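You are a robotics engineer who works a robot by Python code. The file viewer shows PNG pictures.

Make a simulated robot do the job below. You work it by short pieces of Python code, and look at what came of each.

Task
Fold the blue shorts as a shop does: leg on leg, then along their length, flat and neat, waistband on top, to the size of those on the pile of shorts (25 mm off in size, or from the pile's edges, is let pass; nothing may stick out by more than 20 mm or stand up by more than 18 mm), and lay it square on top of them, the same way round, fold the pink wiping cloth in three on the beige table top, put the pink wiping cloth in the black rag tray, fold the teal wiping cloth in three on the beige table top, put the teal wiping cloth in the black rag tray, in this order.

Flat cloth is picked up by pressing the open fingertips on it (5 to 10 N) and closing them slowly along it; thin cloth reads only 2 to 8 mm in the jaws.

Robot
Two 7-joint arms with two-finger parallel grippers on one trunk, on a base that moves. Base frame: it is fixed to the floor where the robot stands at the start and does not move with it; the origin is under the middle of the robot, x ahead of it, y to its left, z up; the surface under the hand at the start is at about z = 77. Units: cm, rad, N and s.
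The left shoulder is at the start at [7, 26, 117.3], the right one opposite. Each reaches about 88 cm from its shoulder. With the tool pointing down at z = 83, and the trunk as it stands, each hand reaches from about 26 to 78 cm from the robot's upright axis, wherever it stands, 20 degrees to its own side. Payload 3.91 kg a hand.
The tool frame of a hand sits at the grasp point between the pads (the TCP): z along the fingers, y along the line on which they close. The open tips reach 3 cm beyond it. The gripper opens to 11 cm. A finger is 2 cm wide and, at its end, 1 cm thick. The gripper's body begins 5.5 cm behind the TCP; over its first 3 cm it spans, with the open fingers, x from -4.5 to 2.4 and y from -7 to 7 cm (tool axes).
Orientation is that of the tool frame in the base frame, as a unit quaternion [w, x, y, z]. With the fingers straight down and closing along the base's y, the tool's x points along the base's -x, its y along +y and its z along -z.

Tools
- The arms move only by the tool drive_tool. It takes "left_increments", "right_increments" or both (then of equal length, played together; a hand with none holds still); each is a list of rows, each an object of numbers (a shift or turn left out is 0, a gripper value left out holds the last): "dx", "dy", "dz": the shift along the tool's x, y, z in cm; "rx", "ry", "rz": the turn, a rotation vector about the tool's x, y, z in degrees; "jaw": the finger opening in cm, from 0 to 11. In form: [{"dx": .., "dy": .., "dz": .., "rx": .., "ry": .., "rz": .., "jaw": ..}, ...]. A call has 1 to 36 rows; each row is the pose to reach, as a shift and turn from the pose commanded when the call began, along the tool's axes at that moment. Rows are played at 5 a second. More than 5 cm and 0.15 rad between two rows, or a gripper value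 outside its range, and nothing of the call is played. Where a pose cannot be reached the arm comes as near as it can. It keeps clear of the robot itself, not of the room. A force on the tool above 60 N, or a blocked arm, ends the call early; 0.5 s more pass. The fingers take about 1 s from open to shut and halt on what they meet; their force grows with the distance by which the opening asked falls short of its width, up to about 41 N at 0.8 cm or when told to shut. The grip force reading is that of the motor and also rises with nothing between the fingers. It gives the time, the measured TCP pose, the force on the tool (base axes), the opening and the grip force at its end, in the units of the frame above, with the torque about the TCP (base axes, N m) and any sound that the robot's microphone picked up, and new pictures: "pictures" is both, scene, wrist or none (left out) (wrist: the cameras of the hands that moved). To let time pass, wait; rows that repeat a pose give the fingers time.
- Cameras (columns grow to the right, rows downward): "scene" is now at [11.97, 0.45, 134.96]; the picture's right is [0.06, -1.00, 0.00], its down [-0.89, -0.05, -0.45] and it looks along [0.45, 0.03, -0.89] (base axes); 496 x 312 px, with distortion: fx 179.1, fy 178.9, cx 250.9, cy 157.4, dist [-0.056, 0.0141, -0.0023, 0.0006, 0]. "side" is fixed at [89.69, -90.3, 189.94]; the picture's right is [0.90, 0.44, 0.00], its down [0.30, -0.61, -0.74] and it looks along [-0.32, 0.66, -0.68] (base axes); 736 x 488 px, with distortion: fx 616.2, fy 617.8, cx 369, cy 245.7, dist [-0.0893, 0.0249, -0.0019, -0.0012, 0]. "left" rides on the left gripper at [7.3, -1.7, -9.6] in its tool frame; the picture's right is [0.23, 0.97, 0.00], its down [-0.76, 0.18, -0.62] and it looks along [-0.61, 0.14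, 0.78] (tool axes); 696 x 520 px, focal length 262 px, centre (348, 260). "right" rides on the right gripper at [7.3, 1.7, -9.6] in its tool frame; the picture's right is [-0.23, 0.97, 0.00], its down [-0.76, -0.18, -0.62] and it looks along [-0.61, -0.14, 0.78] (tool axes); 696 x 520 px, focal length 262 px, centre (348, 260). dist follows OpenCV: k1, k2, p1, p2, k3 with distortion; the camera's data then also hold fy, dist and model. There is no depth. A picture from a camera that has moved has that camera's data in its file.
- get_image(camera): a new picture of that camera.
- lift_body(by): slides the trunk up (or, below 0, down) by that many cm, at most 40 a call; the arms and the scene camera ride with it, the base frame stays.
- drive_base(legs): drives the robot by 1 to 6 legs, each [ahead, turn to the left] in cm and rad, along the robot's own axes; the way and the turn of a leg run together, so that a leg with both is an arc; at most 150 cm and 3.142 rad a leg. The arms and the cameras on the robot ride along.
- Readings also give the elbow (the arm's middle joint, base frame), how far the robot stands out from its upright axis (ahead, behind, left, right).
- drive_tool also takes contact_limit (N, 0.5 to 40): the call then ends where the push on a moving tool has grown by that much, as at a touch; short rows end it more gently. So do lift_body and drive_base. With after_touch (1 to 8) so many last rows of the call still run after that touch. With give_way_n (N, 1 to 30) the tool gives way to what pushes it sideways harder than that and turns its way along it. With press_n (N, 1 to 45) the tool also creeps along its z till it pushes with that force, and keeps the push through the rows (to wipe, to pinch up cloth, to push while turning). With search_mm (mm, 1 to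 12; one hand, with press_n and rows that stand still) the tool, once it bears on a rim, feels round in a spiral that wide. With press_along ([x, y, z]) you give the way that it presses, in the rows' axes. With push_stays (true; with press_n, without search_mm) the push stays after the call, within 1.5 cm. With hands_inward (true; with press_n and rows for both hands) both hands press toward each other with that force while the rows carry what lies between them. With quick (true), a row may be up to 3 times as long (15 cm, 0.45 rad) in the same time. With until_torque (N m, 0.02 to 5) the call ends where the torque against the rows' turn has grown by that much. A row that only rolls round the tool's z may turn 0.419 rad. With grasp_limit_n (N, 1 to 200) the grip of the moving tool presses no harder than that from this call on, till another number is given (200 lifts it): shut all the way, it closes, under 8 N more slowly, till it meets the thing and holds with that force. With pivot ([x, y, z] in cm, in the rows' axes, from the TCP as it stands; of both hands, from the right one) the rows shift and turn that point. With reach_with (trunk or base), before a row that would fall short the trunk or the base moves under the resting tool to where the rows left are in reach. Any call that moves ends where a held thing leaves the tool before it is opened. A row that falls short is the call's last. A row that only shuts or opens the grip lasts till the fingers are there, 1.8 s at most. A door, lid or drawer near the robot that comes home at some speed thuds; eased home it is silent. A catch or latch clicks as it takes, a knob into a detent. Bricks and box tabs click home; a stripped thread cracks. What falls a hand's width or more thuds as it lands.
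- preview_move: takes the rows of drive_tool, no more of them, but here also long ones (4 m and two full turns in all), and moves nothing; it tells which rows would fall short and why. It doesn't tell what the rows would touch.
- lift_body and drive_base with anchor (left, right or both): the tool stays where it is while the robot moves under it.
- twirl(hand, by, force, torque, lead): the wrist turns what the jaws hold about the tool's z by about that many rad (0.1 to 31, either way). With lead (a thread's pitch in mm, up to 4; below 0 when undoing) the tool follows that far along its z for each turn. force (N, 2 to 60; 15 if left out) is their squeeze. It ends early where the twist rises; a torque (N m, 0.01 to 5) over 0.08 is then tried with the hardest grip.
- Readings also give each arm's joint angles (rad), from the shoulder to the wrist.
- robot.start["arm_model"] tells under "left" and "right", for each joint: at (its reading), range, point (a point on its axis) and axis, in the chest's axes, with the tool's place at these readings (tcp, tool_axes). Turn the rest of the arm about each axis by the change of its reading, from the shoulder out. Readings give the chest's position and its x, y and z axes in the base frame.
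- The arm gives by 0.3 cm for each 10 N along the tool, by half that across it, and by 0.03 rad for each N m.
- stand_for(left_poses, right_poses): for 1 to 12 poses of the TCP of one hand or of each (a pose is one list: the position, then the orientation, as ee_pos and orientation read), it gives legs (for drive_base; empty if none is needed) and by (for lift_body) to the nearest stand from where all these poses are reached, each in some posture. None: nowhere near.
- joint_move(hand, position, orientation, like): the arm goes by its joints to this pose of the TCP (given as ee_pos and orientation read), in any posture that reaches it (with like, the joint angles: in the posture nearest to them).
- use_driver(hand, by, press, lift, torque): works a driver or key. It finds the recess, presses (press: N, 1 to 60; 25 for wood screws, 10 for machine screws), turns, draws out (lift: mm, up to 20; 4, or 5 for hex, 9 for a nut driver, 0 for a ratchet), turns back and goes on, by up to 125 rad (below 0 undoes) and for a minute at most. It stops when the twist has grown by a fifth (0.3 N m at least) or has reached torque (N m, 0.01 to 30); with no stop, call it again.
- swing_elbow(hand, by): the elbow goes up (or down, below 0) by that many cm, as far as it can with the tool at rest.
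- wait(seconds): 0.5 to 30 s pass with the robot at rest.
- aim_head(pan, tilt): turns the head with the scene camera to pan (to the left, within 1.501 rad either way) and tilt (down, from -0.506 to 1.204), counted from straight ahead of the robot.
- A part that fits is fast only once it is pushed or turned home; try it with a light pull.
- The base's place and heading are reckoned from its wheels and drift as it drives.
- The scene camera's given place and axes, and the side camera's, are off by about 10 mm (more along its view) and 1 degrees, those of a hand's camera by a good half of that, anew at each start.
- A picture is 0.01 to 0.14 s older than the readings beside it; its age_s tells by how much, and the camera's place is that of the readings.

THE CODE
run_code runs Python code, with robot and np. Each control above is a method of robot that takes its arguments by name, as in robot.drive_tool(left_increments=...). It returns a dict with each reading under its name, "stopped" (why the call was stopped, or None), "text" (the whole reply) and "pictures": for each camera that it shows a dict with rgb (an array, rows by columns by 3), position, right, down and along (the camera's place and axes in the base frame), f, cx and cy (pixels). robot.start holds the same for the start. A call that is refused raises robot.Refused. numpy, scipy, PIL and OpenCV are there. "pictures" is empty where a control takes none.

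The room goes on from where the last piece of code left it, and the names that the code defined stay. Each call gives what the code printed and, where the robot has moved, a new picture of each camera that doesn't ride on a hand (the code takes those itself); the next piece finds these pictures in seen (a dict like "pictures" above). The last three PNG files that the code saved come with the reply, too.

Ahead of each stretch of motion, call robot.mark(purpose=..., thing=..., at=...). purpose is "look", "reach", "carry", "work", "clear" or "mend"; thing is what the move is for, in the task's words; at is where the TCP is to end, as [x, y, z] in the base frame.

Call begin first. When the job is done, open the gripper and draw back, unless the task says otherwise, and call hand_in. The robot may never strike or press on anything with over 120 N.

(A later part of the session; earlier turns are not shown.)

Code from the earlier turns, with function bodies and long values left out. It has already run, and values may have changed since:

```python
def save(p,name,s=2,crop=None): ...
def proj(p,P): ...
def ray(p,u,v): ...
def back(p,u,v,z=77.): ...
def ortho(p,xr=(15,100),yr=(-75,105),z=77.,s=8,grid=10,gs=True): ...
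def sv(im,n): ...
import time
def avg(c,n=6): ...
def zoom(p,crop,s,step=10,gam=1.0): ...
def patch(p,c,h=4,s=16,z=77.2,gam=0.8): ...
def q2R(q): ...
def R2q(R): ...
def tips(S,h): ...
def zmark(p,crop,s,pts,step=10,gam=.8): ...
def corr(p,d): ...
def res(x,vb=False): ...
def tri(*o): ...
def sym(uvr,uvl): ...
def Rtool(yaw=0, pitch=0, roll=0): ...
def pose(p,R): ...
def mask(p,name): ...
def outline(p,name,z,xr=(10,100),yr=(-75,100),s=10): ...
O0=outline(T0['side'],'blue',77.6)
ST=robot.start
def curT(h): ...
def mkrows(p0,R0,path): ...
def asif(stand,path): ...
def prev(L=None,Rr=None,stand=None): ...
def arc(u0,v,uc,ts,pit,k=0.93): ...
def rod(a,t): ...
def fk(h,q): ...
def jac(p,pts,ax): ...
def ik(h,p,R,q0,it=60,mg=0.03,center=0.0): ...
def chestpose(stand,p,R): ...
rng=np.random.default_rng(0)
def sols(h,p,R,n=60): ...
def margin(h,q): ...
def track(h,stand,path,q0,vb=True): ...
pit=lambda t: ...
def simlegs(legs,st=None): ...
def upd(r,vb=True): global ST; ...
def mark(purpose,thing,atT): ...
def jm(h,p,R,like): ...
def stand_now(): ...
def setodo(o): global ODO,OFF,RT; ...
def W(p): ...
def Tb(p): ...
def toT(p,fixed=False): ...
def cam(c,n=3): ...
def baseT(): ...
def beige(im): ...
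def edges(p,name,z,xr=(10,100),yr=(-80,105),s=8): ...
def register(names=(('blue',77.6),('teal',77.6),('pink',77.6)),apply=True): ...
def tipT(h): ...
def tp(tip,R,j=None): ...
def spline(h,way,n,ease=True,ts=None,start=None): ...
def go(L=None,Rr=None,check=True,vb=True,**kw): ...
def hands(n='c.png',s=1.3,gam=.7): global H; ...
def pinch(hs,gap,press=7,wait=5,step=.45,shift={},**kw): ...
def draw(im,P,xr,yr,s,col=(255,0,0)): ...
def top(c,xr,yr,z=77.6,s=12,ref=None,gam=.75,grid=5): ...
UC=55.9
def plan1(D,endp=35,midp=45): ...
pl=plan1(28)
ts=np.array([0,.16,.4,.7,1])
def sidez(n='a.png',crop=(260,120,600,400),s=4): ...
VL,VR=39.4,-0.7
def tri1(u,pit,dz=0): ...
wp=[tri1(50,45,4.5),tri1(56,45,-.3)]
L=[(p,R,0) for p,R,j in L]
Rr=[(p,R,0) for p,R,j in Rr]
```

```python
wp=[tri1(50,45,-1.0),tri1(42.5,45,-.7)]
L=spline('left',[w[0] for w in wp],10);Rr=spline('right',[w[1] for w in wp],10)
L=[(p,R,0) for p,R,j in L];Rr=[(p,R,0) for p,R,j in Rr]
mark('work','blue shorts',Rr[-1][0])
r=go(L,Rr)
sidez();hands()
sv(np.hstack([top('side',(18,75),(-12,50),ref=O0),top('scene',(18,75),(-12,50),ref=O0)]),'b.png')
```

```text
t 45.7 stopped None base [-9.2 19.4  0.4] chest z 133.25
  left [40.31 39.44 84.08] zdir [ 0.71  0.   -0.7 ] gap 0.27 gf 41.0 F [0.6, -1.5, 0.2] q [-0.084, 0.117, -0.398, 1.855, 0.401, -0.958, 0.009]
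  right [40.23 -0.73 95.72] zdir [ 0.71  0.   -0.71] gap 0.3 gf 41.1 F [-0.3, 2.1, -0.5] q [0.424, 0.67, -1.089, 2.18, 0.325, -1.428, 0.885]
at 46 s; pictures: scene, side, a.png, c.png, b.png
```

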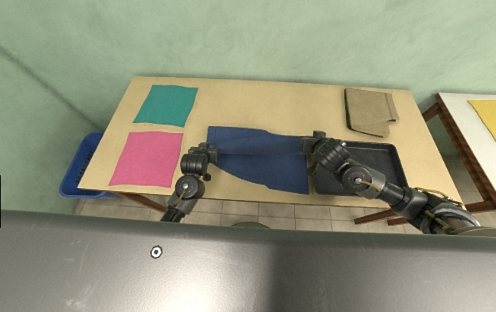

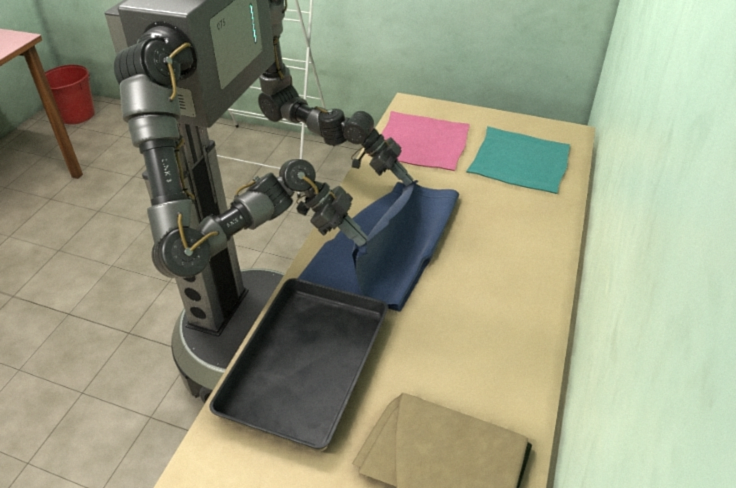

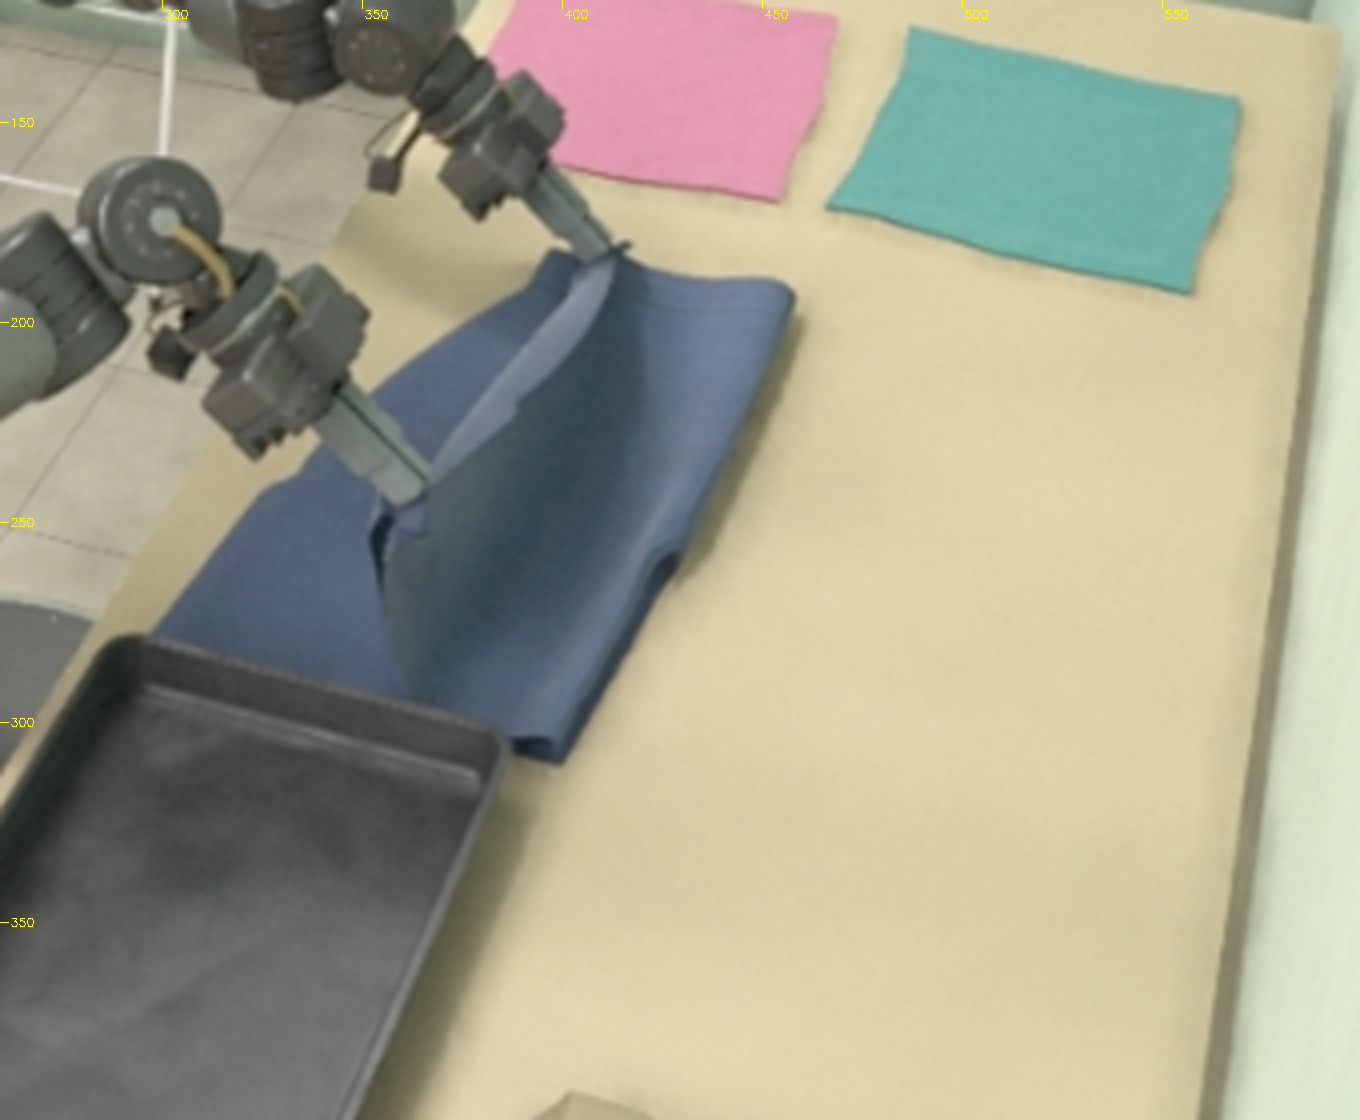

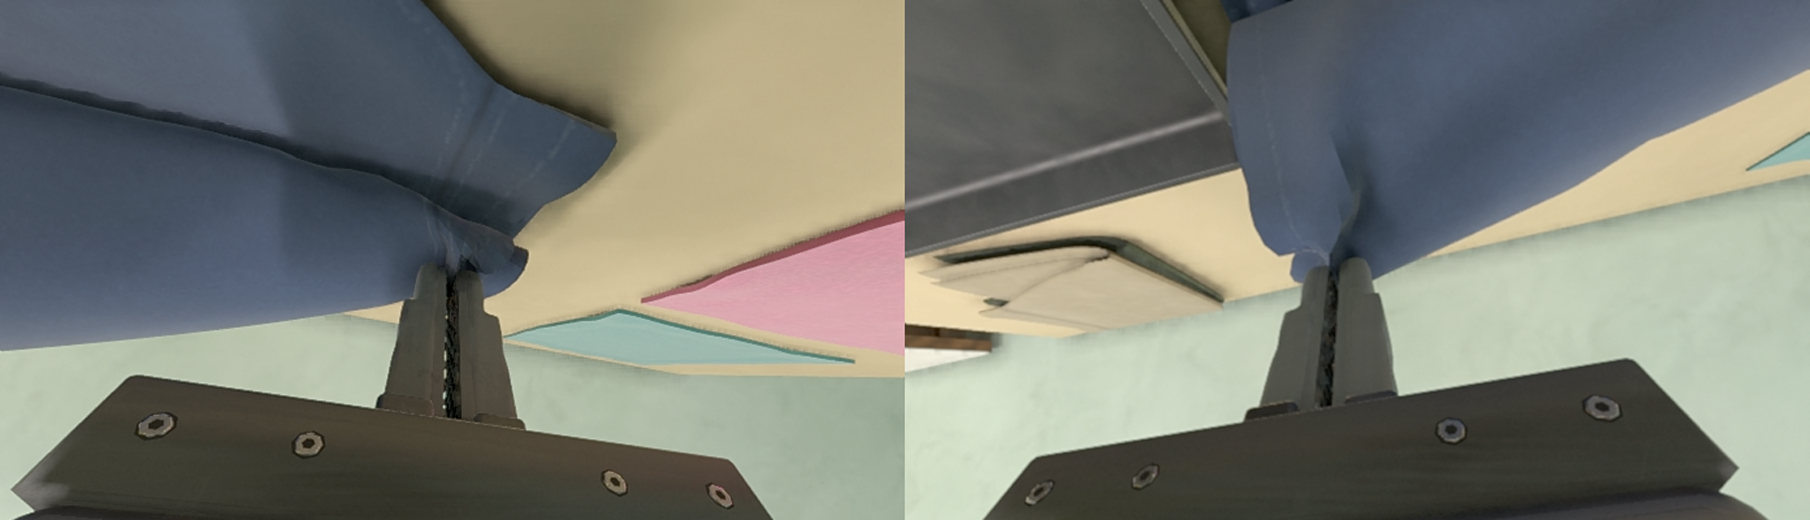

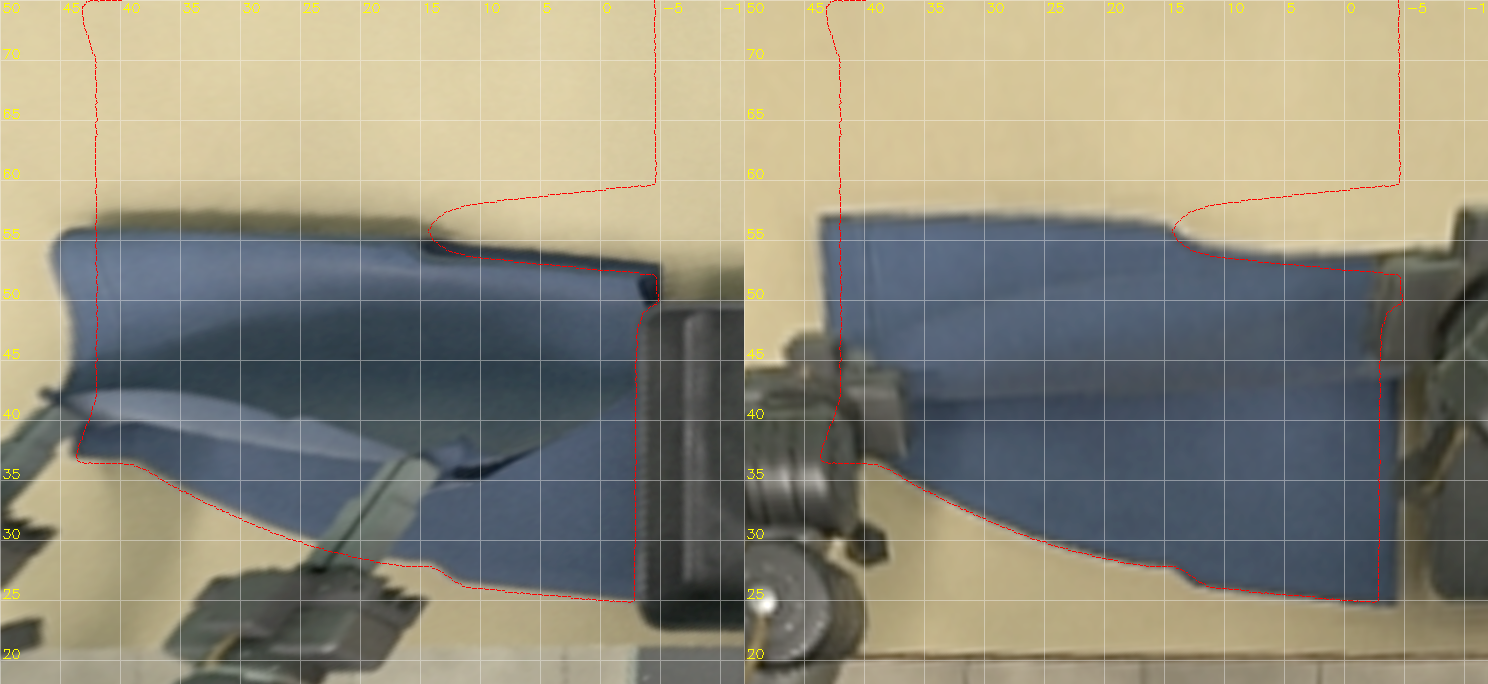

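```python
L=spline('left',[tp((40.8,VL,81.0),Rtool(0,50),0),tp((39.4,VL,80.6),Rtool(0,55),0)],10,ts=[0,.5,1])
Rr=spline('right',[tp((35.2,VR,86.6),Rtool(0,50),0),tp((27.9,VR-.2,80.8),Rtool(0,55),0)],10,ts=[0,.5,1])
L=[(p,R,0) for p,R,j in L];Rr=[(p,R,0) for p,R,j in Rr]
mark('work','blue shorts',Rr[-1][0])
r=go(L,Rr)
sidez();hands()
sv(np.hstack([top('side',(18,75),(-12,50),ref=O0),top('scene',(18,75),(-12,50),ref=O0)]),'b.png')
```

```text
NOT RUN: right hand would fall short: row 9, 10 (row 9: joint 3, 7 at its end (1 is at the shoulder); short by 1.7 cm and 0.017 rad; another posture of the arm reaches the last pose; with reach_with the robot looks for a place from which the rows are in reach)
at 46 s; pictures: scene, side, a.png, c.png, b.png
```

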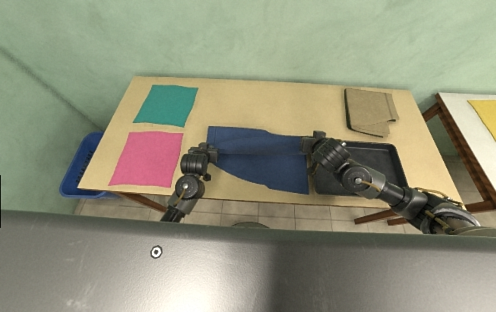

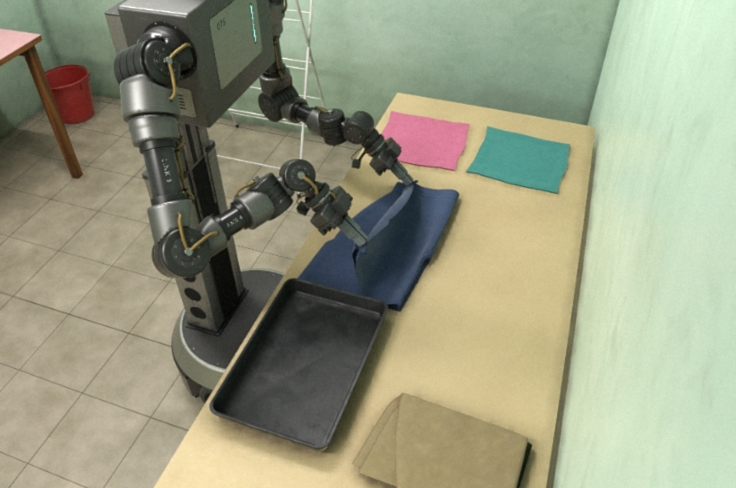

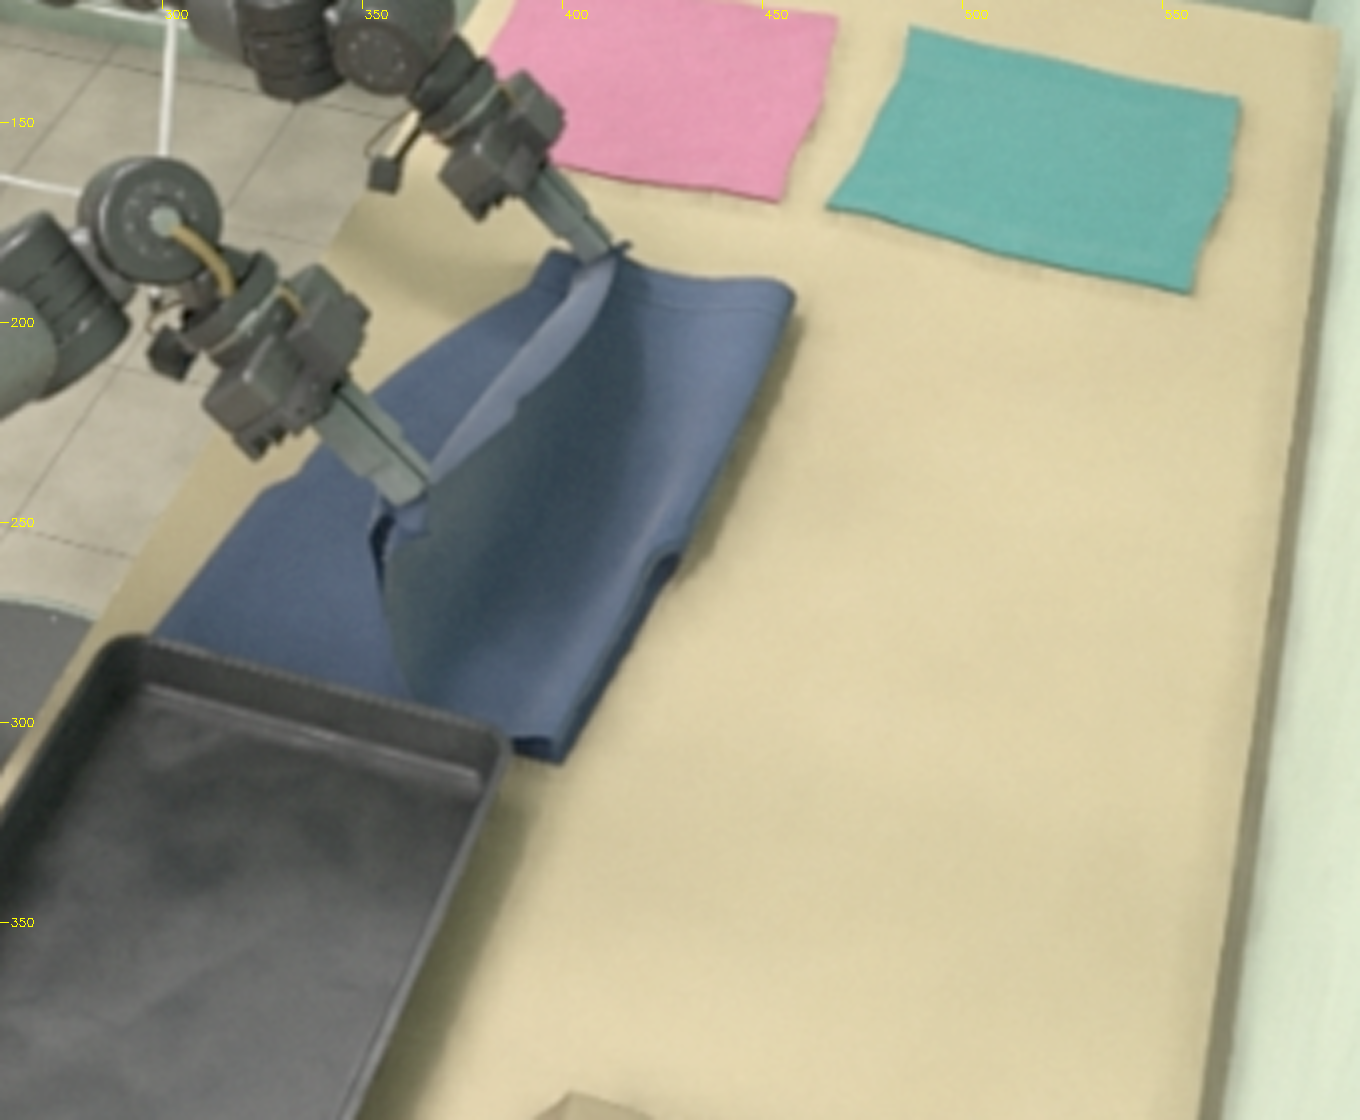

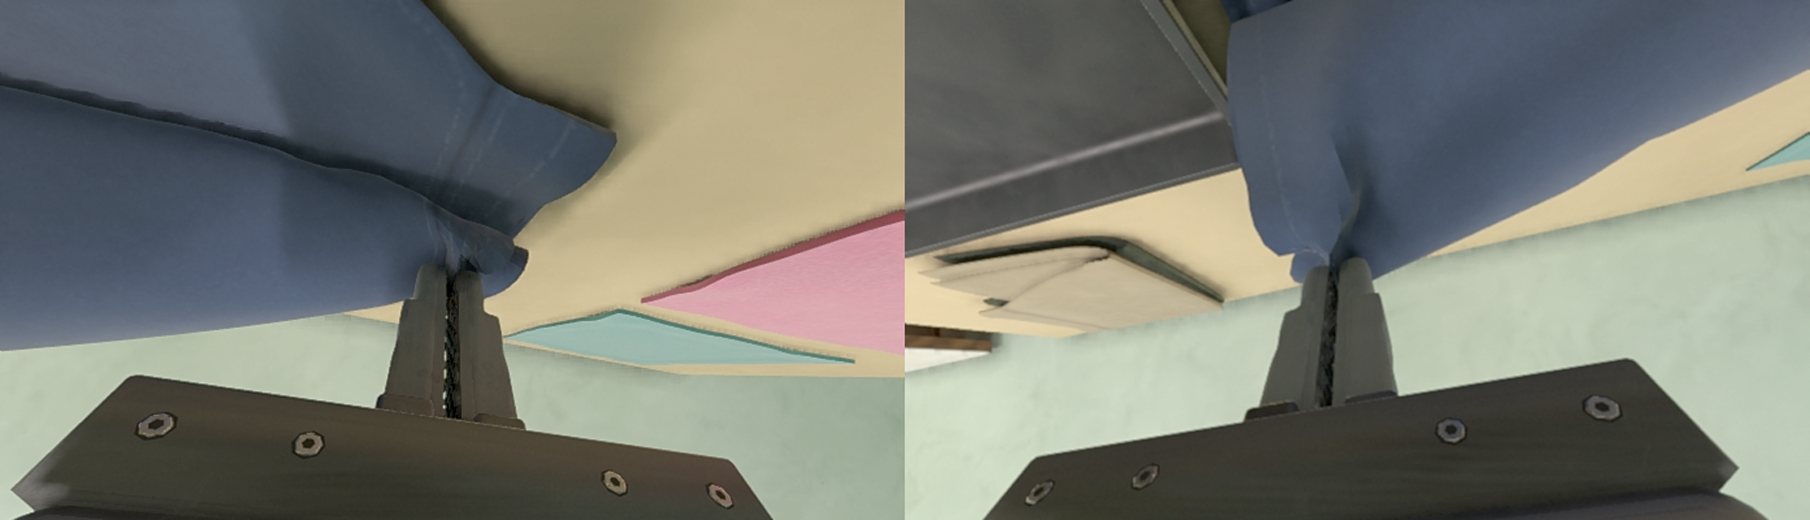

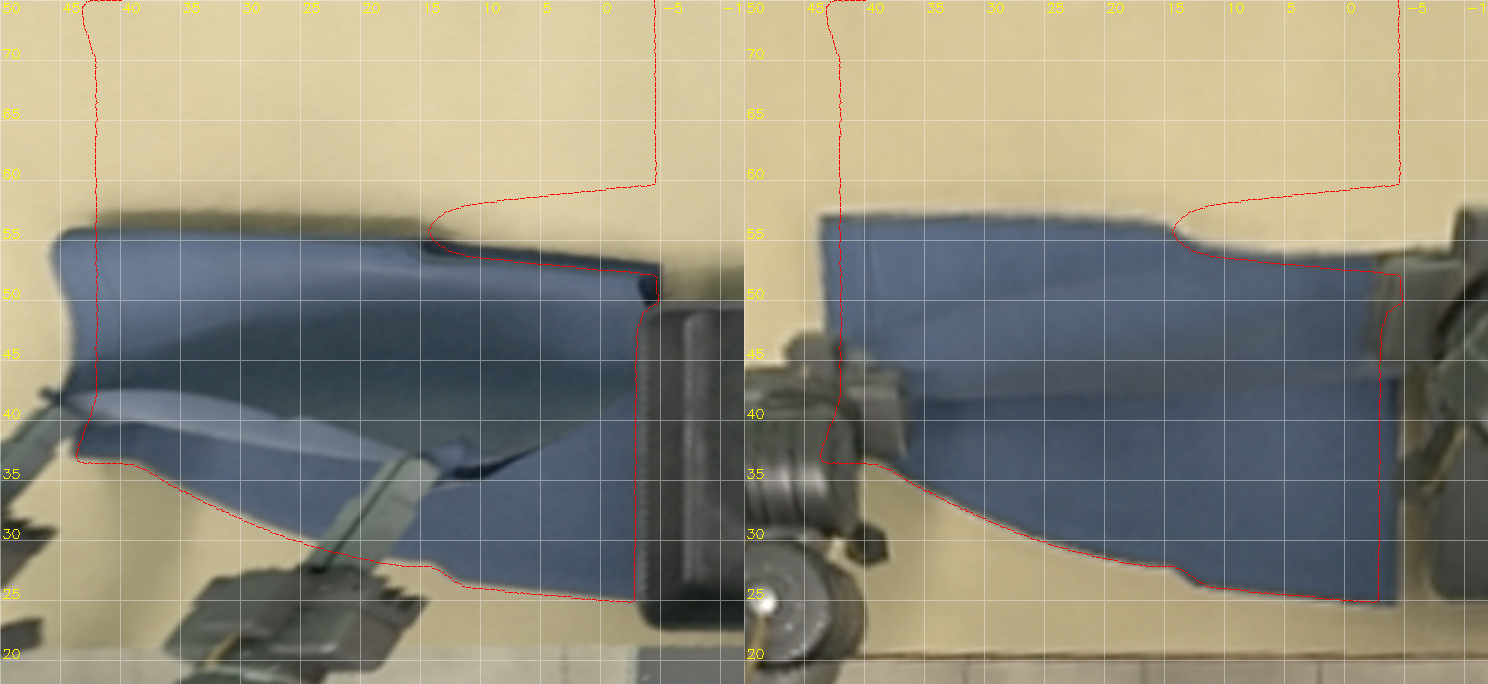

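```python
print(Tb(ST['right_elbow']),Tb(ST['left_elbow']))
for pit in(55,50,45,40):
  for yaw in(0,10,20):
    Rr=spline('right',[tp((35.2,VR,86.6),Rtool(yaw/2,(45+pit)/2),0),tp((27.9,VR-.2,80.8),Rtool(yaw,pit),0)],10,ts=[0,.5,1])
    ext=[(Rr[-1][0]+np.array([-1.5,0,1.5])*i,Rr[-1][1],0) for i in(1,2,3)]
    print(pit,yaw,prev(None,Rr+ext)['text'][:130])
```

```text
[ 12.73 -27.91 105.3 ] [-2.35 48.66 95.4 ]
55 0 right hand would fall short: row 9, 10, 13 (row 9: joint 3, 7 at its end (1 is at the shoulder); short by 1.7 cm and 0.017 rad; an
55 10 right hand would fall short: row 5, 6, 7, 8, 9, 10, 11, 12, 13 (row 5: joint 3, 7 at its end (1 is at the shoulder); short by 0.9 
55 20 every row is in reach
50 0 every row is in reach
50 10 right hand would fall short: row 6, 7, 8, 9, 10, 11, 12, 13 (row 6: joint 3, 7 at its end (1 is at the shoulder); short by 2.5 cm 
50 20 every row is in reach
45 0 every row is in reach
45 10 every row is in reach
45 20 every row is in reach
40 0 every row is in reach
40 10 every row is in reach
40 20 every row is in reach
at 46 s; pictures: scene, side
```

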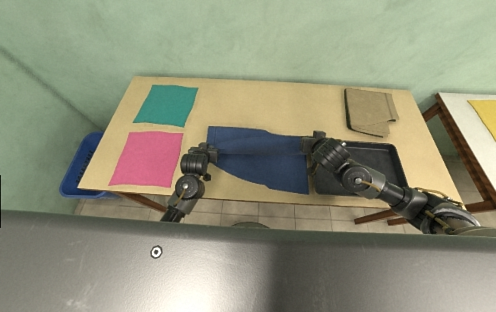

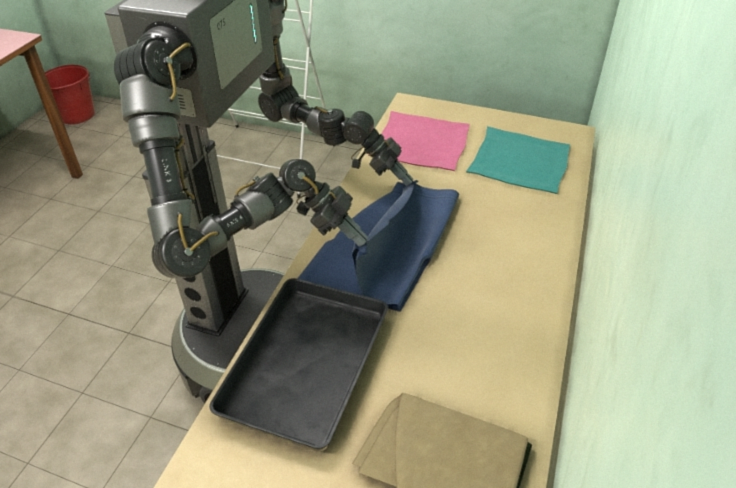

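```python
mark('work','blue shorts',(25.4,-0.9,82.5))
r=upd(robot.swing_elbow(hand='right',by=-8));print(Tb(ST['right_elbow']))
L=spline('left',[tp((40.8,VL,81.0),Rtool(0,50),0),tp((39.4,VL,80.6),Rtool(0,55),0)],10,ts=[0,.5,1])
Rr=spline('right',[tp((35.2,VR,86.6),Rtool(0,50),0),tp((27.9,VR-.2,80.8),Rtool(0,55),0)],10,ts=[0,.5,1])
L=[(p,R,0) for p,R,j in L];Rr=[(p,R,0) for p,R,j in Rr]
r=go(L,Rr)
if r:
    sidez();hands()
    sv(np.hstack([top('side',(18,75),(-12,50),ref=O0),top('scene',(18,75),(-12,50),ref=O0)]),'b.png')
```

```text
t 48.2 stopped None base [-9.2 19.4  0.4] chest z 133.24
  left [40.33 39.46 84.08] zdir [ 0.71  0.   -0.7 ] gap 0.27 gf 40.5 F [0.8, -1.9, 0.3] q [-0.084, 0.117, -0.398, 1.855, 0.401, -0.96, 0.009]
  right [40.3  -0.71 95.8 ] zdir [ 0.71  0.   -0.71] gap 0.3 gf 40.7 F [-0.3, 2.3, -0.5] q [0.281, 0.374, -0.384, 2.155, -1.363, -1.456, 1.885]
[ 11.08 -19.31  99.8 ]
NOT RUN: right hand would fall short: row 9, 10 (row 9: joint 3, 7 at its end (1 is at the shoulder); short by 1.7 cm and 0.017 rad; another posture of the arm reaches the last pose; with reach_with the robot looks for a place from which the rows are in reach)
at 48 s; pictures: scene, side
```

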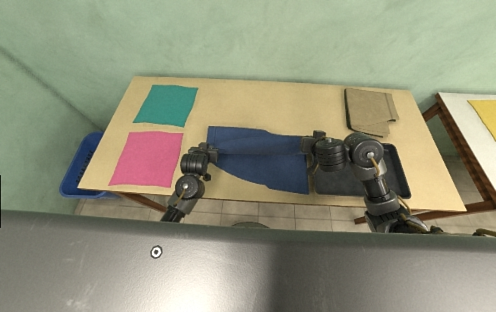

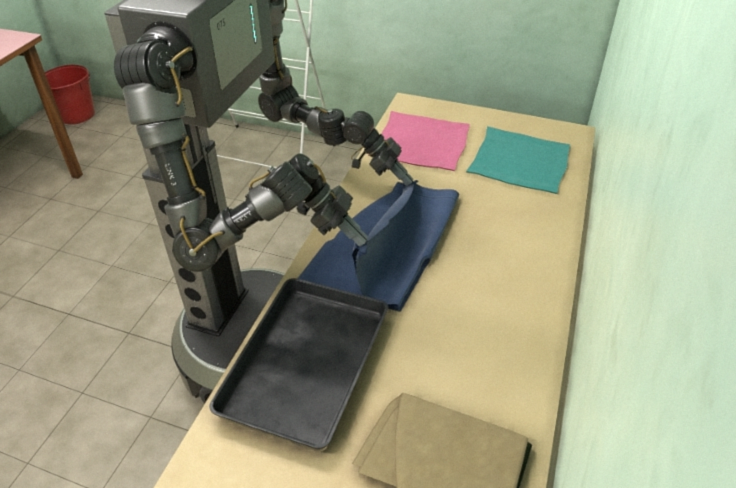

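```python
sn=stand_now();q0=np.array(ST['right_joint angles'])
for pit,yaw,roll in[(55,0,0),(50,0,0),(45,0,0),(55,20,0),(55,-15,0),(50,0,-15),(50,0,15),(60,0,0),(65,0,0)]:
    Rr=spline('right',[tp((35.2,VR,86.6),Rtool(yaw/2,(45+pit)/2,roll/2),0),tp((27.9,VR-.2,80.8),Rtool(yaw,pit,roll),0)],10,ts=[0,.5,1])
    ext=[(Rr[-1][0]+np.array([-1.5,0,1.5])*i,Rr[-1][1],0) for i in(1,2,3)]
    q,w,mm=track('right',sn,Rr,q0,False)
    print(pit,yaw,roll,q,round(w,1),mm,prev(None,Rr+ext)['text'][:100])
```

```text
55 0 0 [ 1.04  0.27 -2.54  2.04 -0.49 -1.86  2.97] 1.4 0.03 right hand would fall short: row 9, 10, 11, 13 (row 9: joint 3, 7 at its end (1 is at the shoulder);
50 0 0 [ 1.09  0.3  -2.54  2.07 -0.5  -1.76  2.97] 0.8 0.03 every row is in reach
45 0 0 [ 1.13  0.32 -2.54  2.1  -0.5  -1.65  2.97] 0.2 0.03 every row is in reach
55 20 0 [ 1.08  0.26 -2.54  2.13 -0.77 -1.85  2.97] 6.7 0.03 right hand would fall short: row 4, 5, 6, 7, 8, 9, 10, 11, 12, 13 (row 4: joint 3, 7 at its end (1 i
55 -15 0 [ 0.73  0.45 -1.97  1.97 -0.83 -1.95  2.97] 0.0 0.03 right hand would fall short: row 12, 13 (row 12: joint 6 at its end (1 is at the shoulder); short by
50 0 -15 [ 0.46  0.49 -1.49  1.96 -1.43 -1.97  2.79] 0.0 0.03 right hand would fall short: row 13 (row 13: joint 6 at its end (1 is at the shoulder); short by 1.7
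50 0 15 [ 1.14  0.29 -2.54  2.13 -0.34 -1.71  2.97] 6.3 0.03 right hand would fall short: row 4, 5, 6, 7, 8, 9, 10, 11, 12, 13 (row 4: joint 3, 7 at its end (1 i
60 0 0 [ 1.    0.25 -2.54  2.   -0.49 -1.95  2.97] 2.2 0.03 right hand would fall short: row 8, 9, 10, 11, 12, 13 (row 8: joint 3, 7 at its end (1 is at the sho
65 0 0 [ 0.98  0.23 -2.54  1.94 -0.48 -1.98  2.97] 3.1 0.03 right hand would fall short: row 7, 8, 9, 10, 11, 12, 13 (row 7: joint 3, 7 at its end (1 is at the
at 48 s; pictures: scene, side
```

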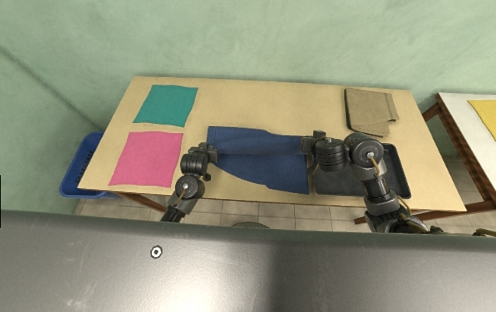

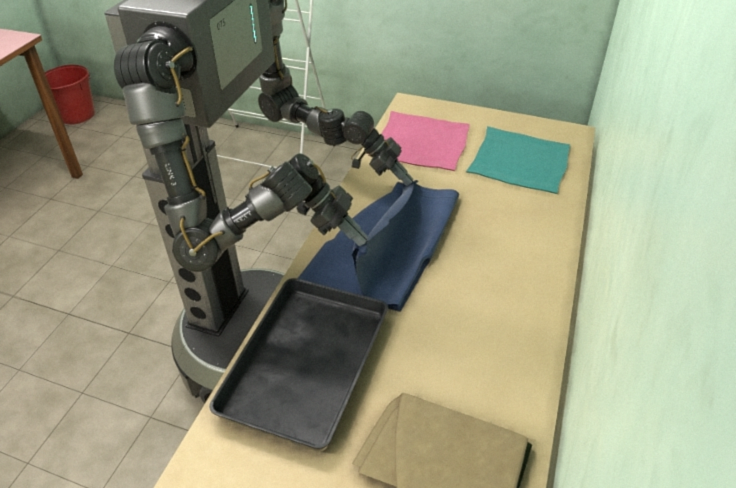

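```python
def manifold(h,p,R,q0,step=.12,n=60):
    out={}
    for sg in(1,-1):
        q=np.array(q0,float);prevn=None;lst=[]
        for i in range(n):
            pp,RR,pts,ax=fk(h,q);N=np.linalg.svd(jac(pp,pts,ax))[2][-1]
            if prevn is None: N=N*np.sign(N[4])*sg
            elif N@prevn<0: N=-N
            prevn=N;q2,e,pts=ik(h,p,R,q+step*N)
            if e>.1 or np.linalg.norm(q2-q)<.02:break
            q=q2;lst.append((q,pts[3]))
        out[sg]=lst
    return out[-1][::-1]+out[1]
p,R=chestpose(sn,*curT('right'))
Rr=spline('right',[tp((35.2,VR,86.6),Rtool(0,50),0),tp((27.9,VR-.2,80.8),Rtool(0,55),0)],10,ts=[0,.5,1])
for q,el in manifold('right',p,R,q0,.2):
    qe,w,mm=track('right',sn,Rr,q,False);print(q,el,'->',qe,round(w,1),mm)
```

```text
[ 0.3   0.37 -0.38  2.14 -1.44 -1.45  1.95] [ 20.36 -38.48 -33.29] -> [ 1.04  0.27 -2.54  2.04 -0.49 -1.86  2.97] 1.4 0.03
[ 0.29  0.43 -0.45  2.15 -1.2  -1.44  1.81] [ 19.84 -40.47 -32.69] -> [ 1.04  0.27 -2.54  2.04 -0.49 -1.86  2.97] 1.4 0.03
[ 0.29  0.47 -0.5   2.16 -1.04 -1.44  1.71] [ 19.54 -41.68 -32.25] -> [ 1.04  0.27 -2.54  2.04 -0.49 -1.86  2.97] 1.4 0.03
[ 0.29  0.5  -0.55  2.16 -0.88 -1.43  1.6 ] [ 19.25 -42.69 -31.85] -> [ 1.04  0.27 -2.54  2.04 -0.49 -1.86  2.97] 1.4 0.03
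[ 0.29  0.53 -0.6   2.16 -0.72 -1.43  1.5 ] [ 19.03 -43.56 -31.46] -> [ 1.04  0.27 -2.54  2.04 -0.49 -1.86  2.97] 1.4 0.03
[ 0.29  0.55 -0.66  2.17 -0.56 -1.43  1.39] [ 18.92 -44.33 -31.07] -> [ 1.04  0.27 -2.54  2.04 -0.49 -1.86  2.97] 1.4 0.03
[ 0.3   0.58 -0.72  2.17 -0.4  -1.43  1.29] [ 18.92 -44.98 -30.67] -> [ 1.04  0.27 -2.54  2.04 -0.49 -1.86  2.97] 1.4 0.03
[ 0.31  0.6  -0.78  2.17 -0.24 -1.43  1.19] [ 19.04 -45.53 -30.28] -> [ 1.04  0.27 -2.54  2.04 -0.49 -1.86  2.97] 1.4 0.03
[ 0.33  0.61 -0.84  2.17 -0.08 -1.43  1.09] [ 19.29 -45.97 -29.89] -> [ 1.04  0.27 -2.54  2.04 -0.49 -1.86  2.97] 1.4 0.03
[ 0.35  0.63 -0.91  2.17  0.07 -1.43  0.99] [ 19.66 -46.29 -29.52] -> [ 1.04  0.27 -2.54  2.04 -0.49 -1.86  2.97] 1.4 0.03
[ 0.37  0.64 -0.98  2.17  0.23 -1.43  0.88] [ 20.13 -46.5  -29.17] -> [ 1.04  0.27 -2.54  2.04 -0.49 -1.86  2.97] 1.4 0.03
[ 0.4   0.64 -1.05  2.17  0.39 -1.43  0.78] [ 20.71 -46.58 -28.84] -> [ 1.04  0.27 -2.54  2.04 -0.49 -1.86  2.97] 1.4 0.03
[ 0.42  0.64 -1.12  2.17  0.54 -1.43  0.68] [ 21.39 -46.54 -28.54] -> [ 1.04  0.27 -2.54  2.04 -0.49 -1.86  2.97] 1.4 0.03
[ 0.46  0.64 -1.19  2.17  0.7  -1.43  0.58] [ 22.15 -46.39 -28.25] -> [ 1.04  0.27 -2.54  2.04 -0.49 -1.86  2.97] 1.4 0.03
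[ 0.49  0.64 -1.26  2.16  0.85 -1.43  0.48] [ 22.99 -46.12 -27.98] -> [ 1.04  0.27 -2.54  2.04 -0.49 -1.86  2.97] 1.4 0.03
[ 0.53  0.63 -1.33  2.16  1.   -1.44  0.38] [ 23.92 -45.75 -27.7 ] -> [ 0.11  0.57 -1.58  1.96  1.43 -0.71  0.23] 2.9 0.03
[ 0.56  0.61 -1.4   2.15  1.16 -1.44  0.28] [ 24.92 -45.29 -27.38] -> [ 0.11  0.57 -1.58  1.96  1.43 -0.71  0.23] 2.9 0.03
[ 0.6   0.6  -1.47  2.14  1.31 -1.45  0.18] [ 26.04 -44.76 -27.  ] -> [ 0.11  0.57 -1.58  1.96  1.43 -0.71  0.23] 2.9 0.03
[ 0.64  0.58 -1.53  2.14  1.44 -1.45  0.11] [ 27.09 -44.3  -26.54] -> [ 0.11  0.57 -1.58  1.96  1.43 -0.71  0.23] 2.9 0.03
at 48 s; pictures: none, as the robot has not moved
```

```python
res_=[];t0=time.time()
for i in range(260):
    y1,p1=rng.uniform(-5,35),rng.uniform(30,65);y2,p2=rng.uniform(-10,35),rng.uniform(35,62);y3=rng.uniform(-10,12)
    way=[tp((39.5,VR,90.8),Rtool(y1,p1),0),tp((34,VR,85.6),Rtool(y2,p2),0),tp((27.9,VR-.2,80.8),Rtool(y3,55),0)]
    Rr=spline('right',way,16,ts=[0,.35,.68,1])
    q,w,mm=track('right',sn,Rr,q0,False)
    if w<.1 and q[2]>-1.6: res_.append((abs(y1)+abs(p1-45)+abs(y2-y1)+abs(p2-p1)+abs(y3-y2)+abs(55-p2),mm,np.round([y1,p1,y2,p2,y3]),q))
    if time.time()-t0>40:break
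print(i,len(res_))
for a in sorted(res_,key=lambda a:a[0])[:14]:
    y1,p1,y2,p2,y3=a[2]
    way=[tp((39.5,VR,90.8),Rtool(y1,p1),0),tp((34,VR,85.6),Rtool(y2,p2),0),tp((27.9,VR-.2,80.8),Rtool(y3,55),0)]
    print(round(a[0]),a[1],a[2],a[3],prev(None,spline('right',way,16,ts=[0,.35,.68,1]))['text'][:70])
```

```text
259 125
38 0.23 [15. 46. 10. 45.  5.] [ 0.06  0.63 -1.49  1.99  1.24 -0.67  0.29] every row is in reach
39 0.1 [12. 43.  7. 46. -1.] [-0.21  0.48 -1.06  1.99  1.07 -0.6   0.13] every row is in reach
40 0.03 [ 5. 48. -9. 58. -5.] [-0.07  0.48 -1.29  1.96  1.34 -0.65  0.12] every row is in reach
42 0.18 [14. 46. 10. 41.  6.] [ 0.12  0.64 -1.57  1.99  1.28 -0.68  0.31] every row is in reach
42 0.03 [ 1. 44.  7. 39. -7.] [-0.03  0.47 -1.36  1.95  1.44 -0.67  0.12] right hand would fall short: row 12 (row 12: joint 3, 5 at its end (1 
44 0.03 [ 7. 48. -8. 47.  3.] [-0.11  0.57 -1.22  2.    1.11 -0.63  0.2 ] every row is in reach
46 0.15 [17. 44. 22. 47.  9.] [-0.25  0.59 -0.98  2.02  0.79 -0.57  0.24] every row is in reach
47 0.03 [ 6. 44. 12. 40. -1.] [ 0.08  0.55 -1.53  1.96  1.44 -0.7   0.21] every row is in reach
47 0.04 [15. 50. 16. 57. -1.] [ 0.08  0.56 -1.53  1.96  1.43 -0.7   0.21] every row is in reach
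49 0.03 [14. 55. -2. 53. -7.] [-0.03  0.46 -1.35  1.94  1.44 -0.67  0.11] every row is in reach
51 0.19 [18. 46.  5. 41.  5.] [ 0.11  0.64 -1.56  1.99  1.28 -0.68  0.3 ] every row is in reach
52 0.03 [10. 40.  3. 61. -0.] [-0.3   0.42 -0.9   2.    0.93 -0.57  0.09] every row is in reach
52 0.03 [ 9. 57. -7. 49. -7.] [-0.1   0.44 -1.24  1.95  1.34 -0.64  0.09] every row is in reach
54 0.16 [24. 42. 15. 52.  9.] [-0.48  0.35 -0.51  2.03  0.4  -0.52  0.1 ] every row is in reach
at 48 s; pictures: scene, side
```

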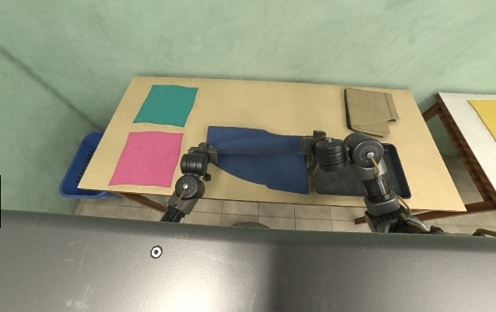

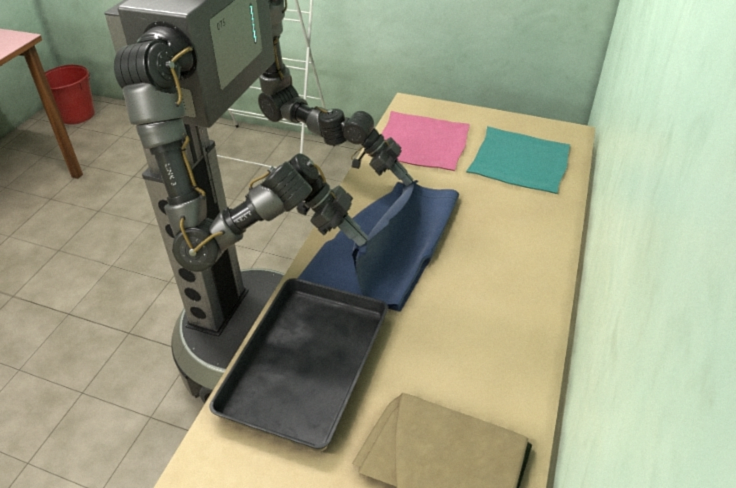

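```python
way=[tp((39.5,VR,90.8),Rtool(20,44),0),tp((34,VR,85.6),Rtool(18,48),0),tp((27.9,VR-.2,80.8),Rtool(8,55),0)]
Rr=spline('right',way,14,ts=[0,.35,.68,1]);print(track('right',sn,Rr,q0,False))
L=spline('left',[tp((40.8,VL,81.0),Rtool(0,50),0),tp((39.4,VL,80.6),Rtool(0,55),0)],14,ts=[0,.5,1])
L=[(p,R,0) for p,R,j in L];Rr=[(p,R,0) for p,R,j in Rr]
mark('work','blue shorts',Rr[-1][0])
r=go(L,Rr)
if r:
    sidez();hands()
    sv(np.hstack([top('side',(18,75),(-12,50),ref=O0),top('scene',(18,75),(-12,50),ref=O0)]),'b.png')
```

```text
(array([-0.29,  0.55, -0.91,  2.02,  0.76, -0.57,  0.2 ]), np.float64(0.012815646887702117), np.float64(0.27))
t 51.6 stopped None base [-9.2 19.4  0.4] chest z 133.29
  left [36.84 39.36 82.3 ] zdir [ 0.82 -0.01 -0.58] gap 0.29 gf 41.2 F [-0.2, -2.9, -0.1] q [-0.216, 0.145, -0.431, 1.838, 0.417, -0.641, 0.033]
  right [25.41 -1.2  82.52] zdir [ 0.82  0.12 -0.57] gap 0.3 gf 41.6 F [1.1, 4.3, 0.2] q [-0.291, 0.55, -0.922, 2.019, 0.775, -0.55, 0.197]
at 52 s; pictures: scene, side, a.png, c.png, b.png
```

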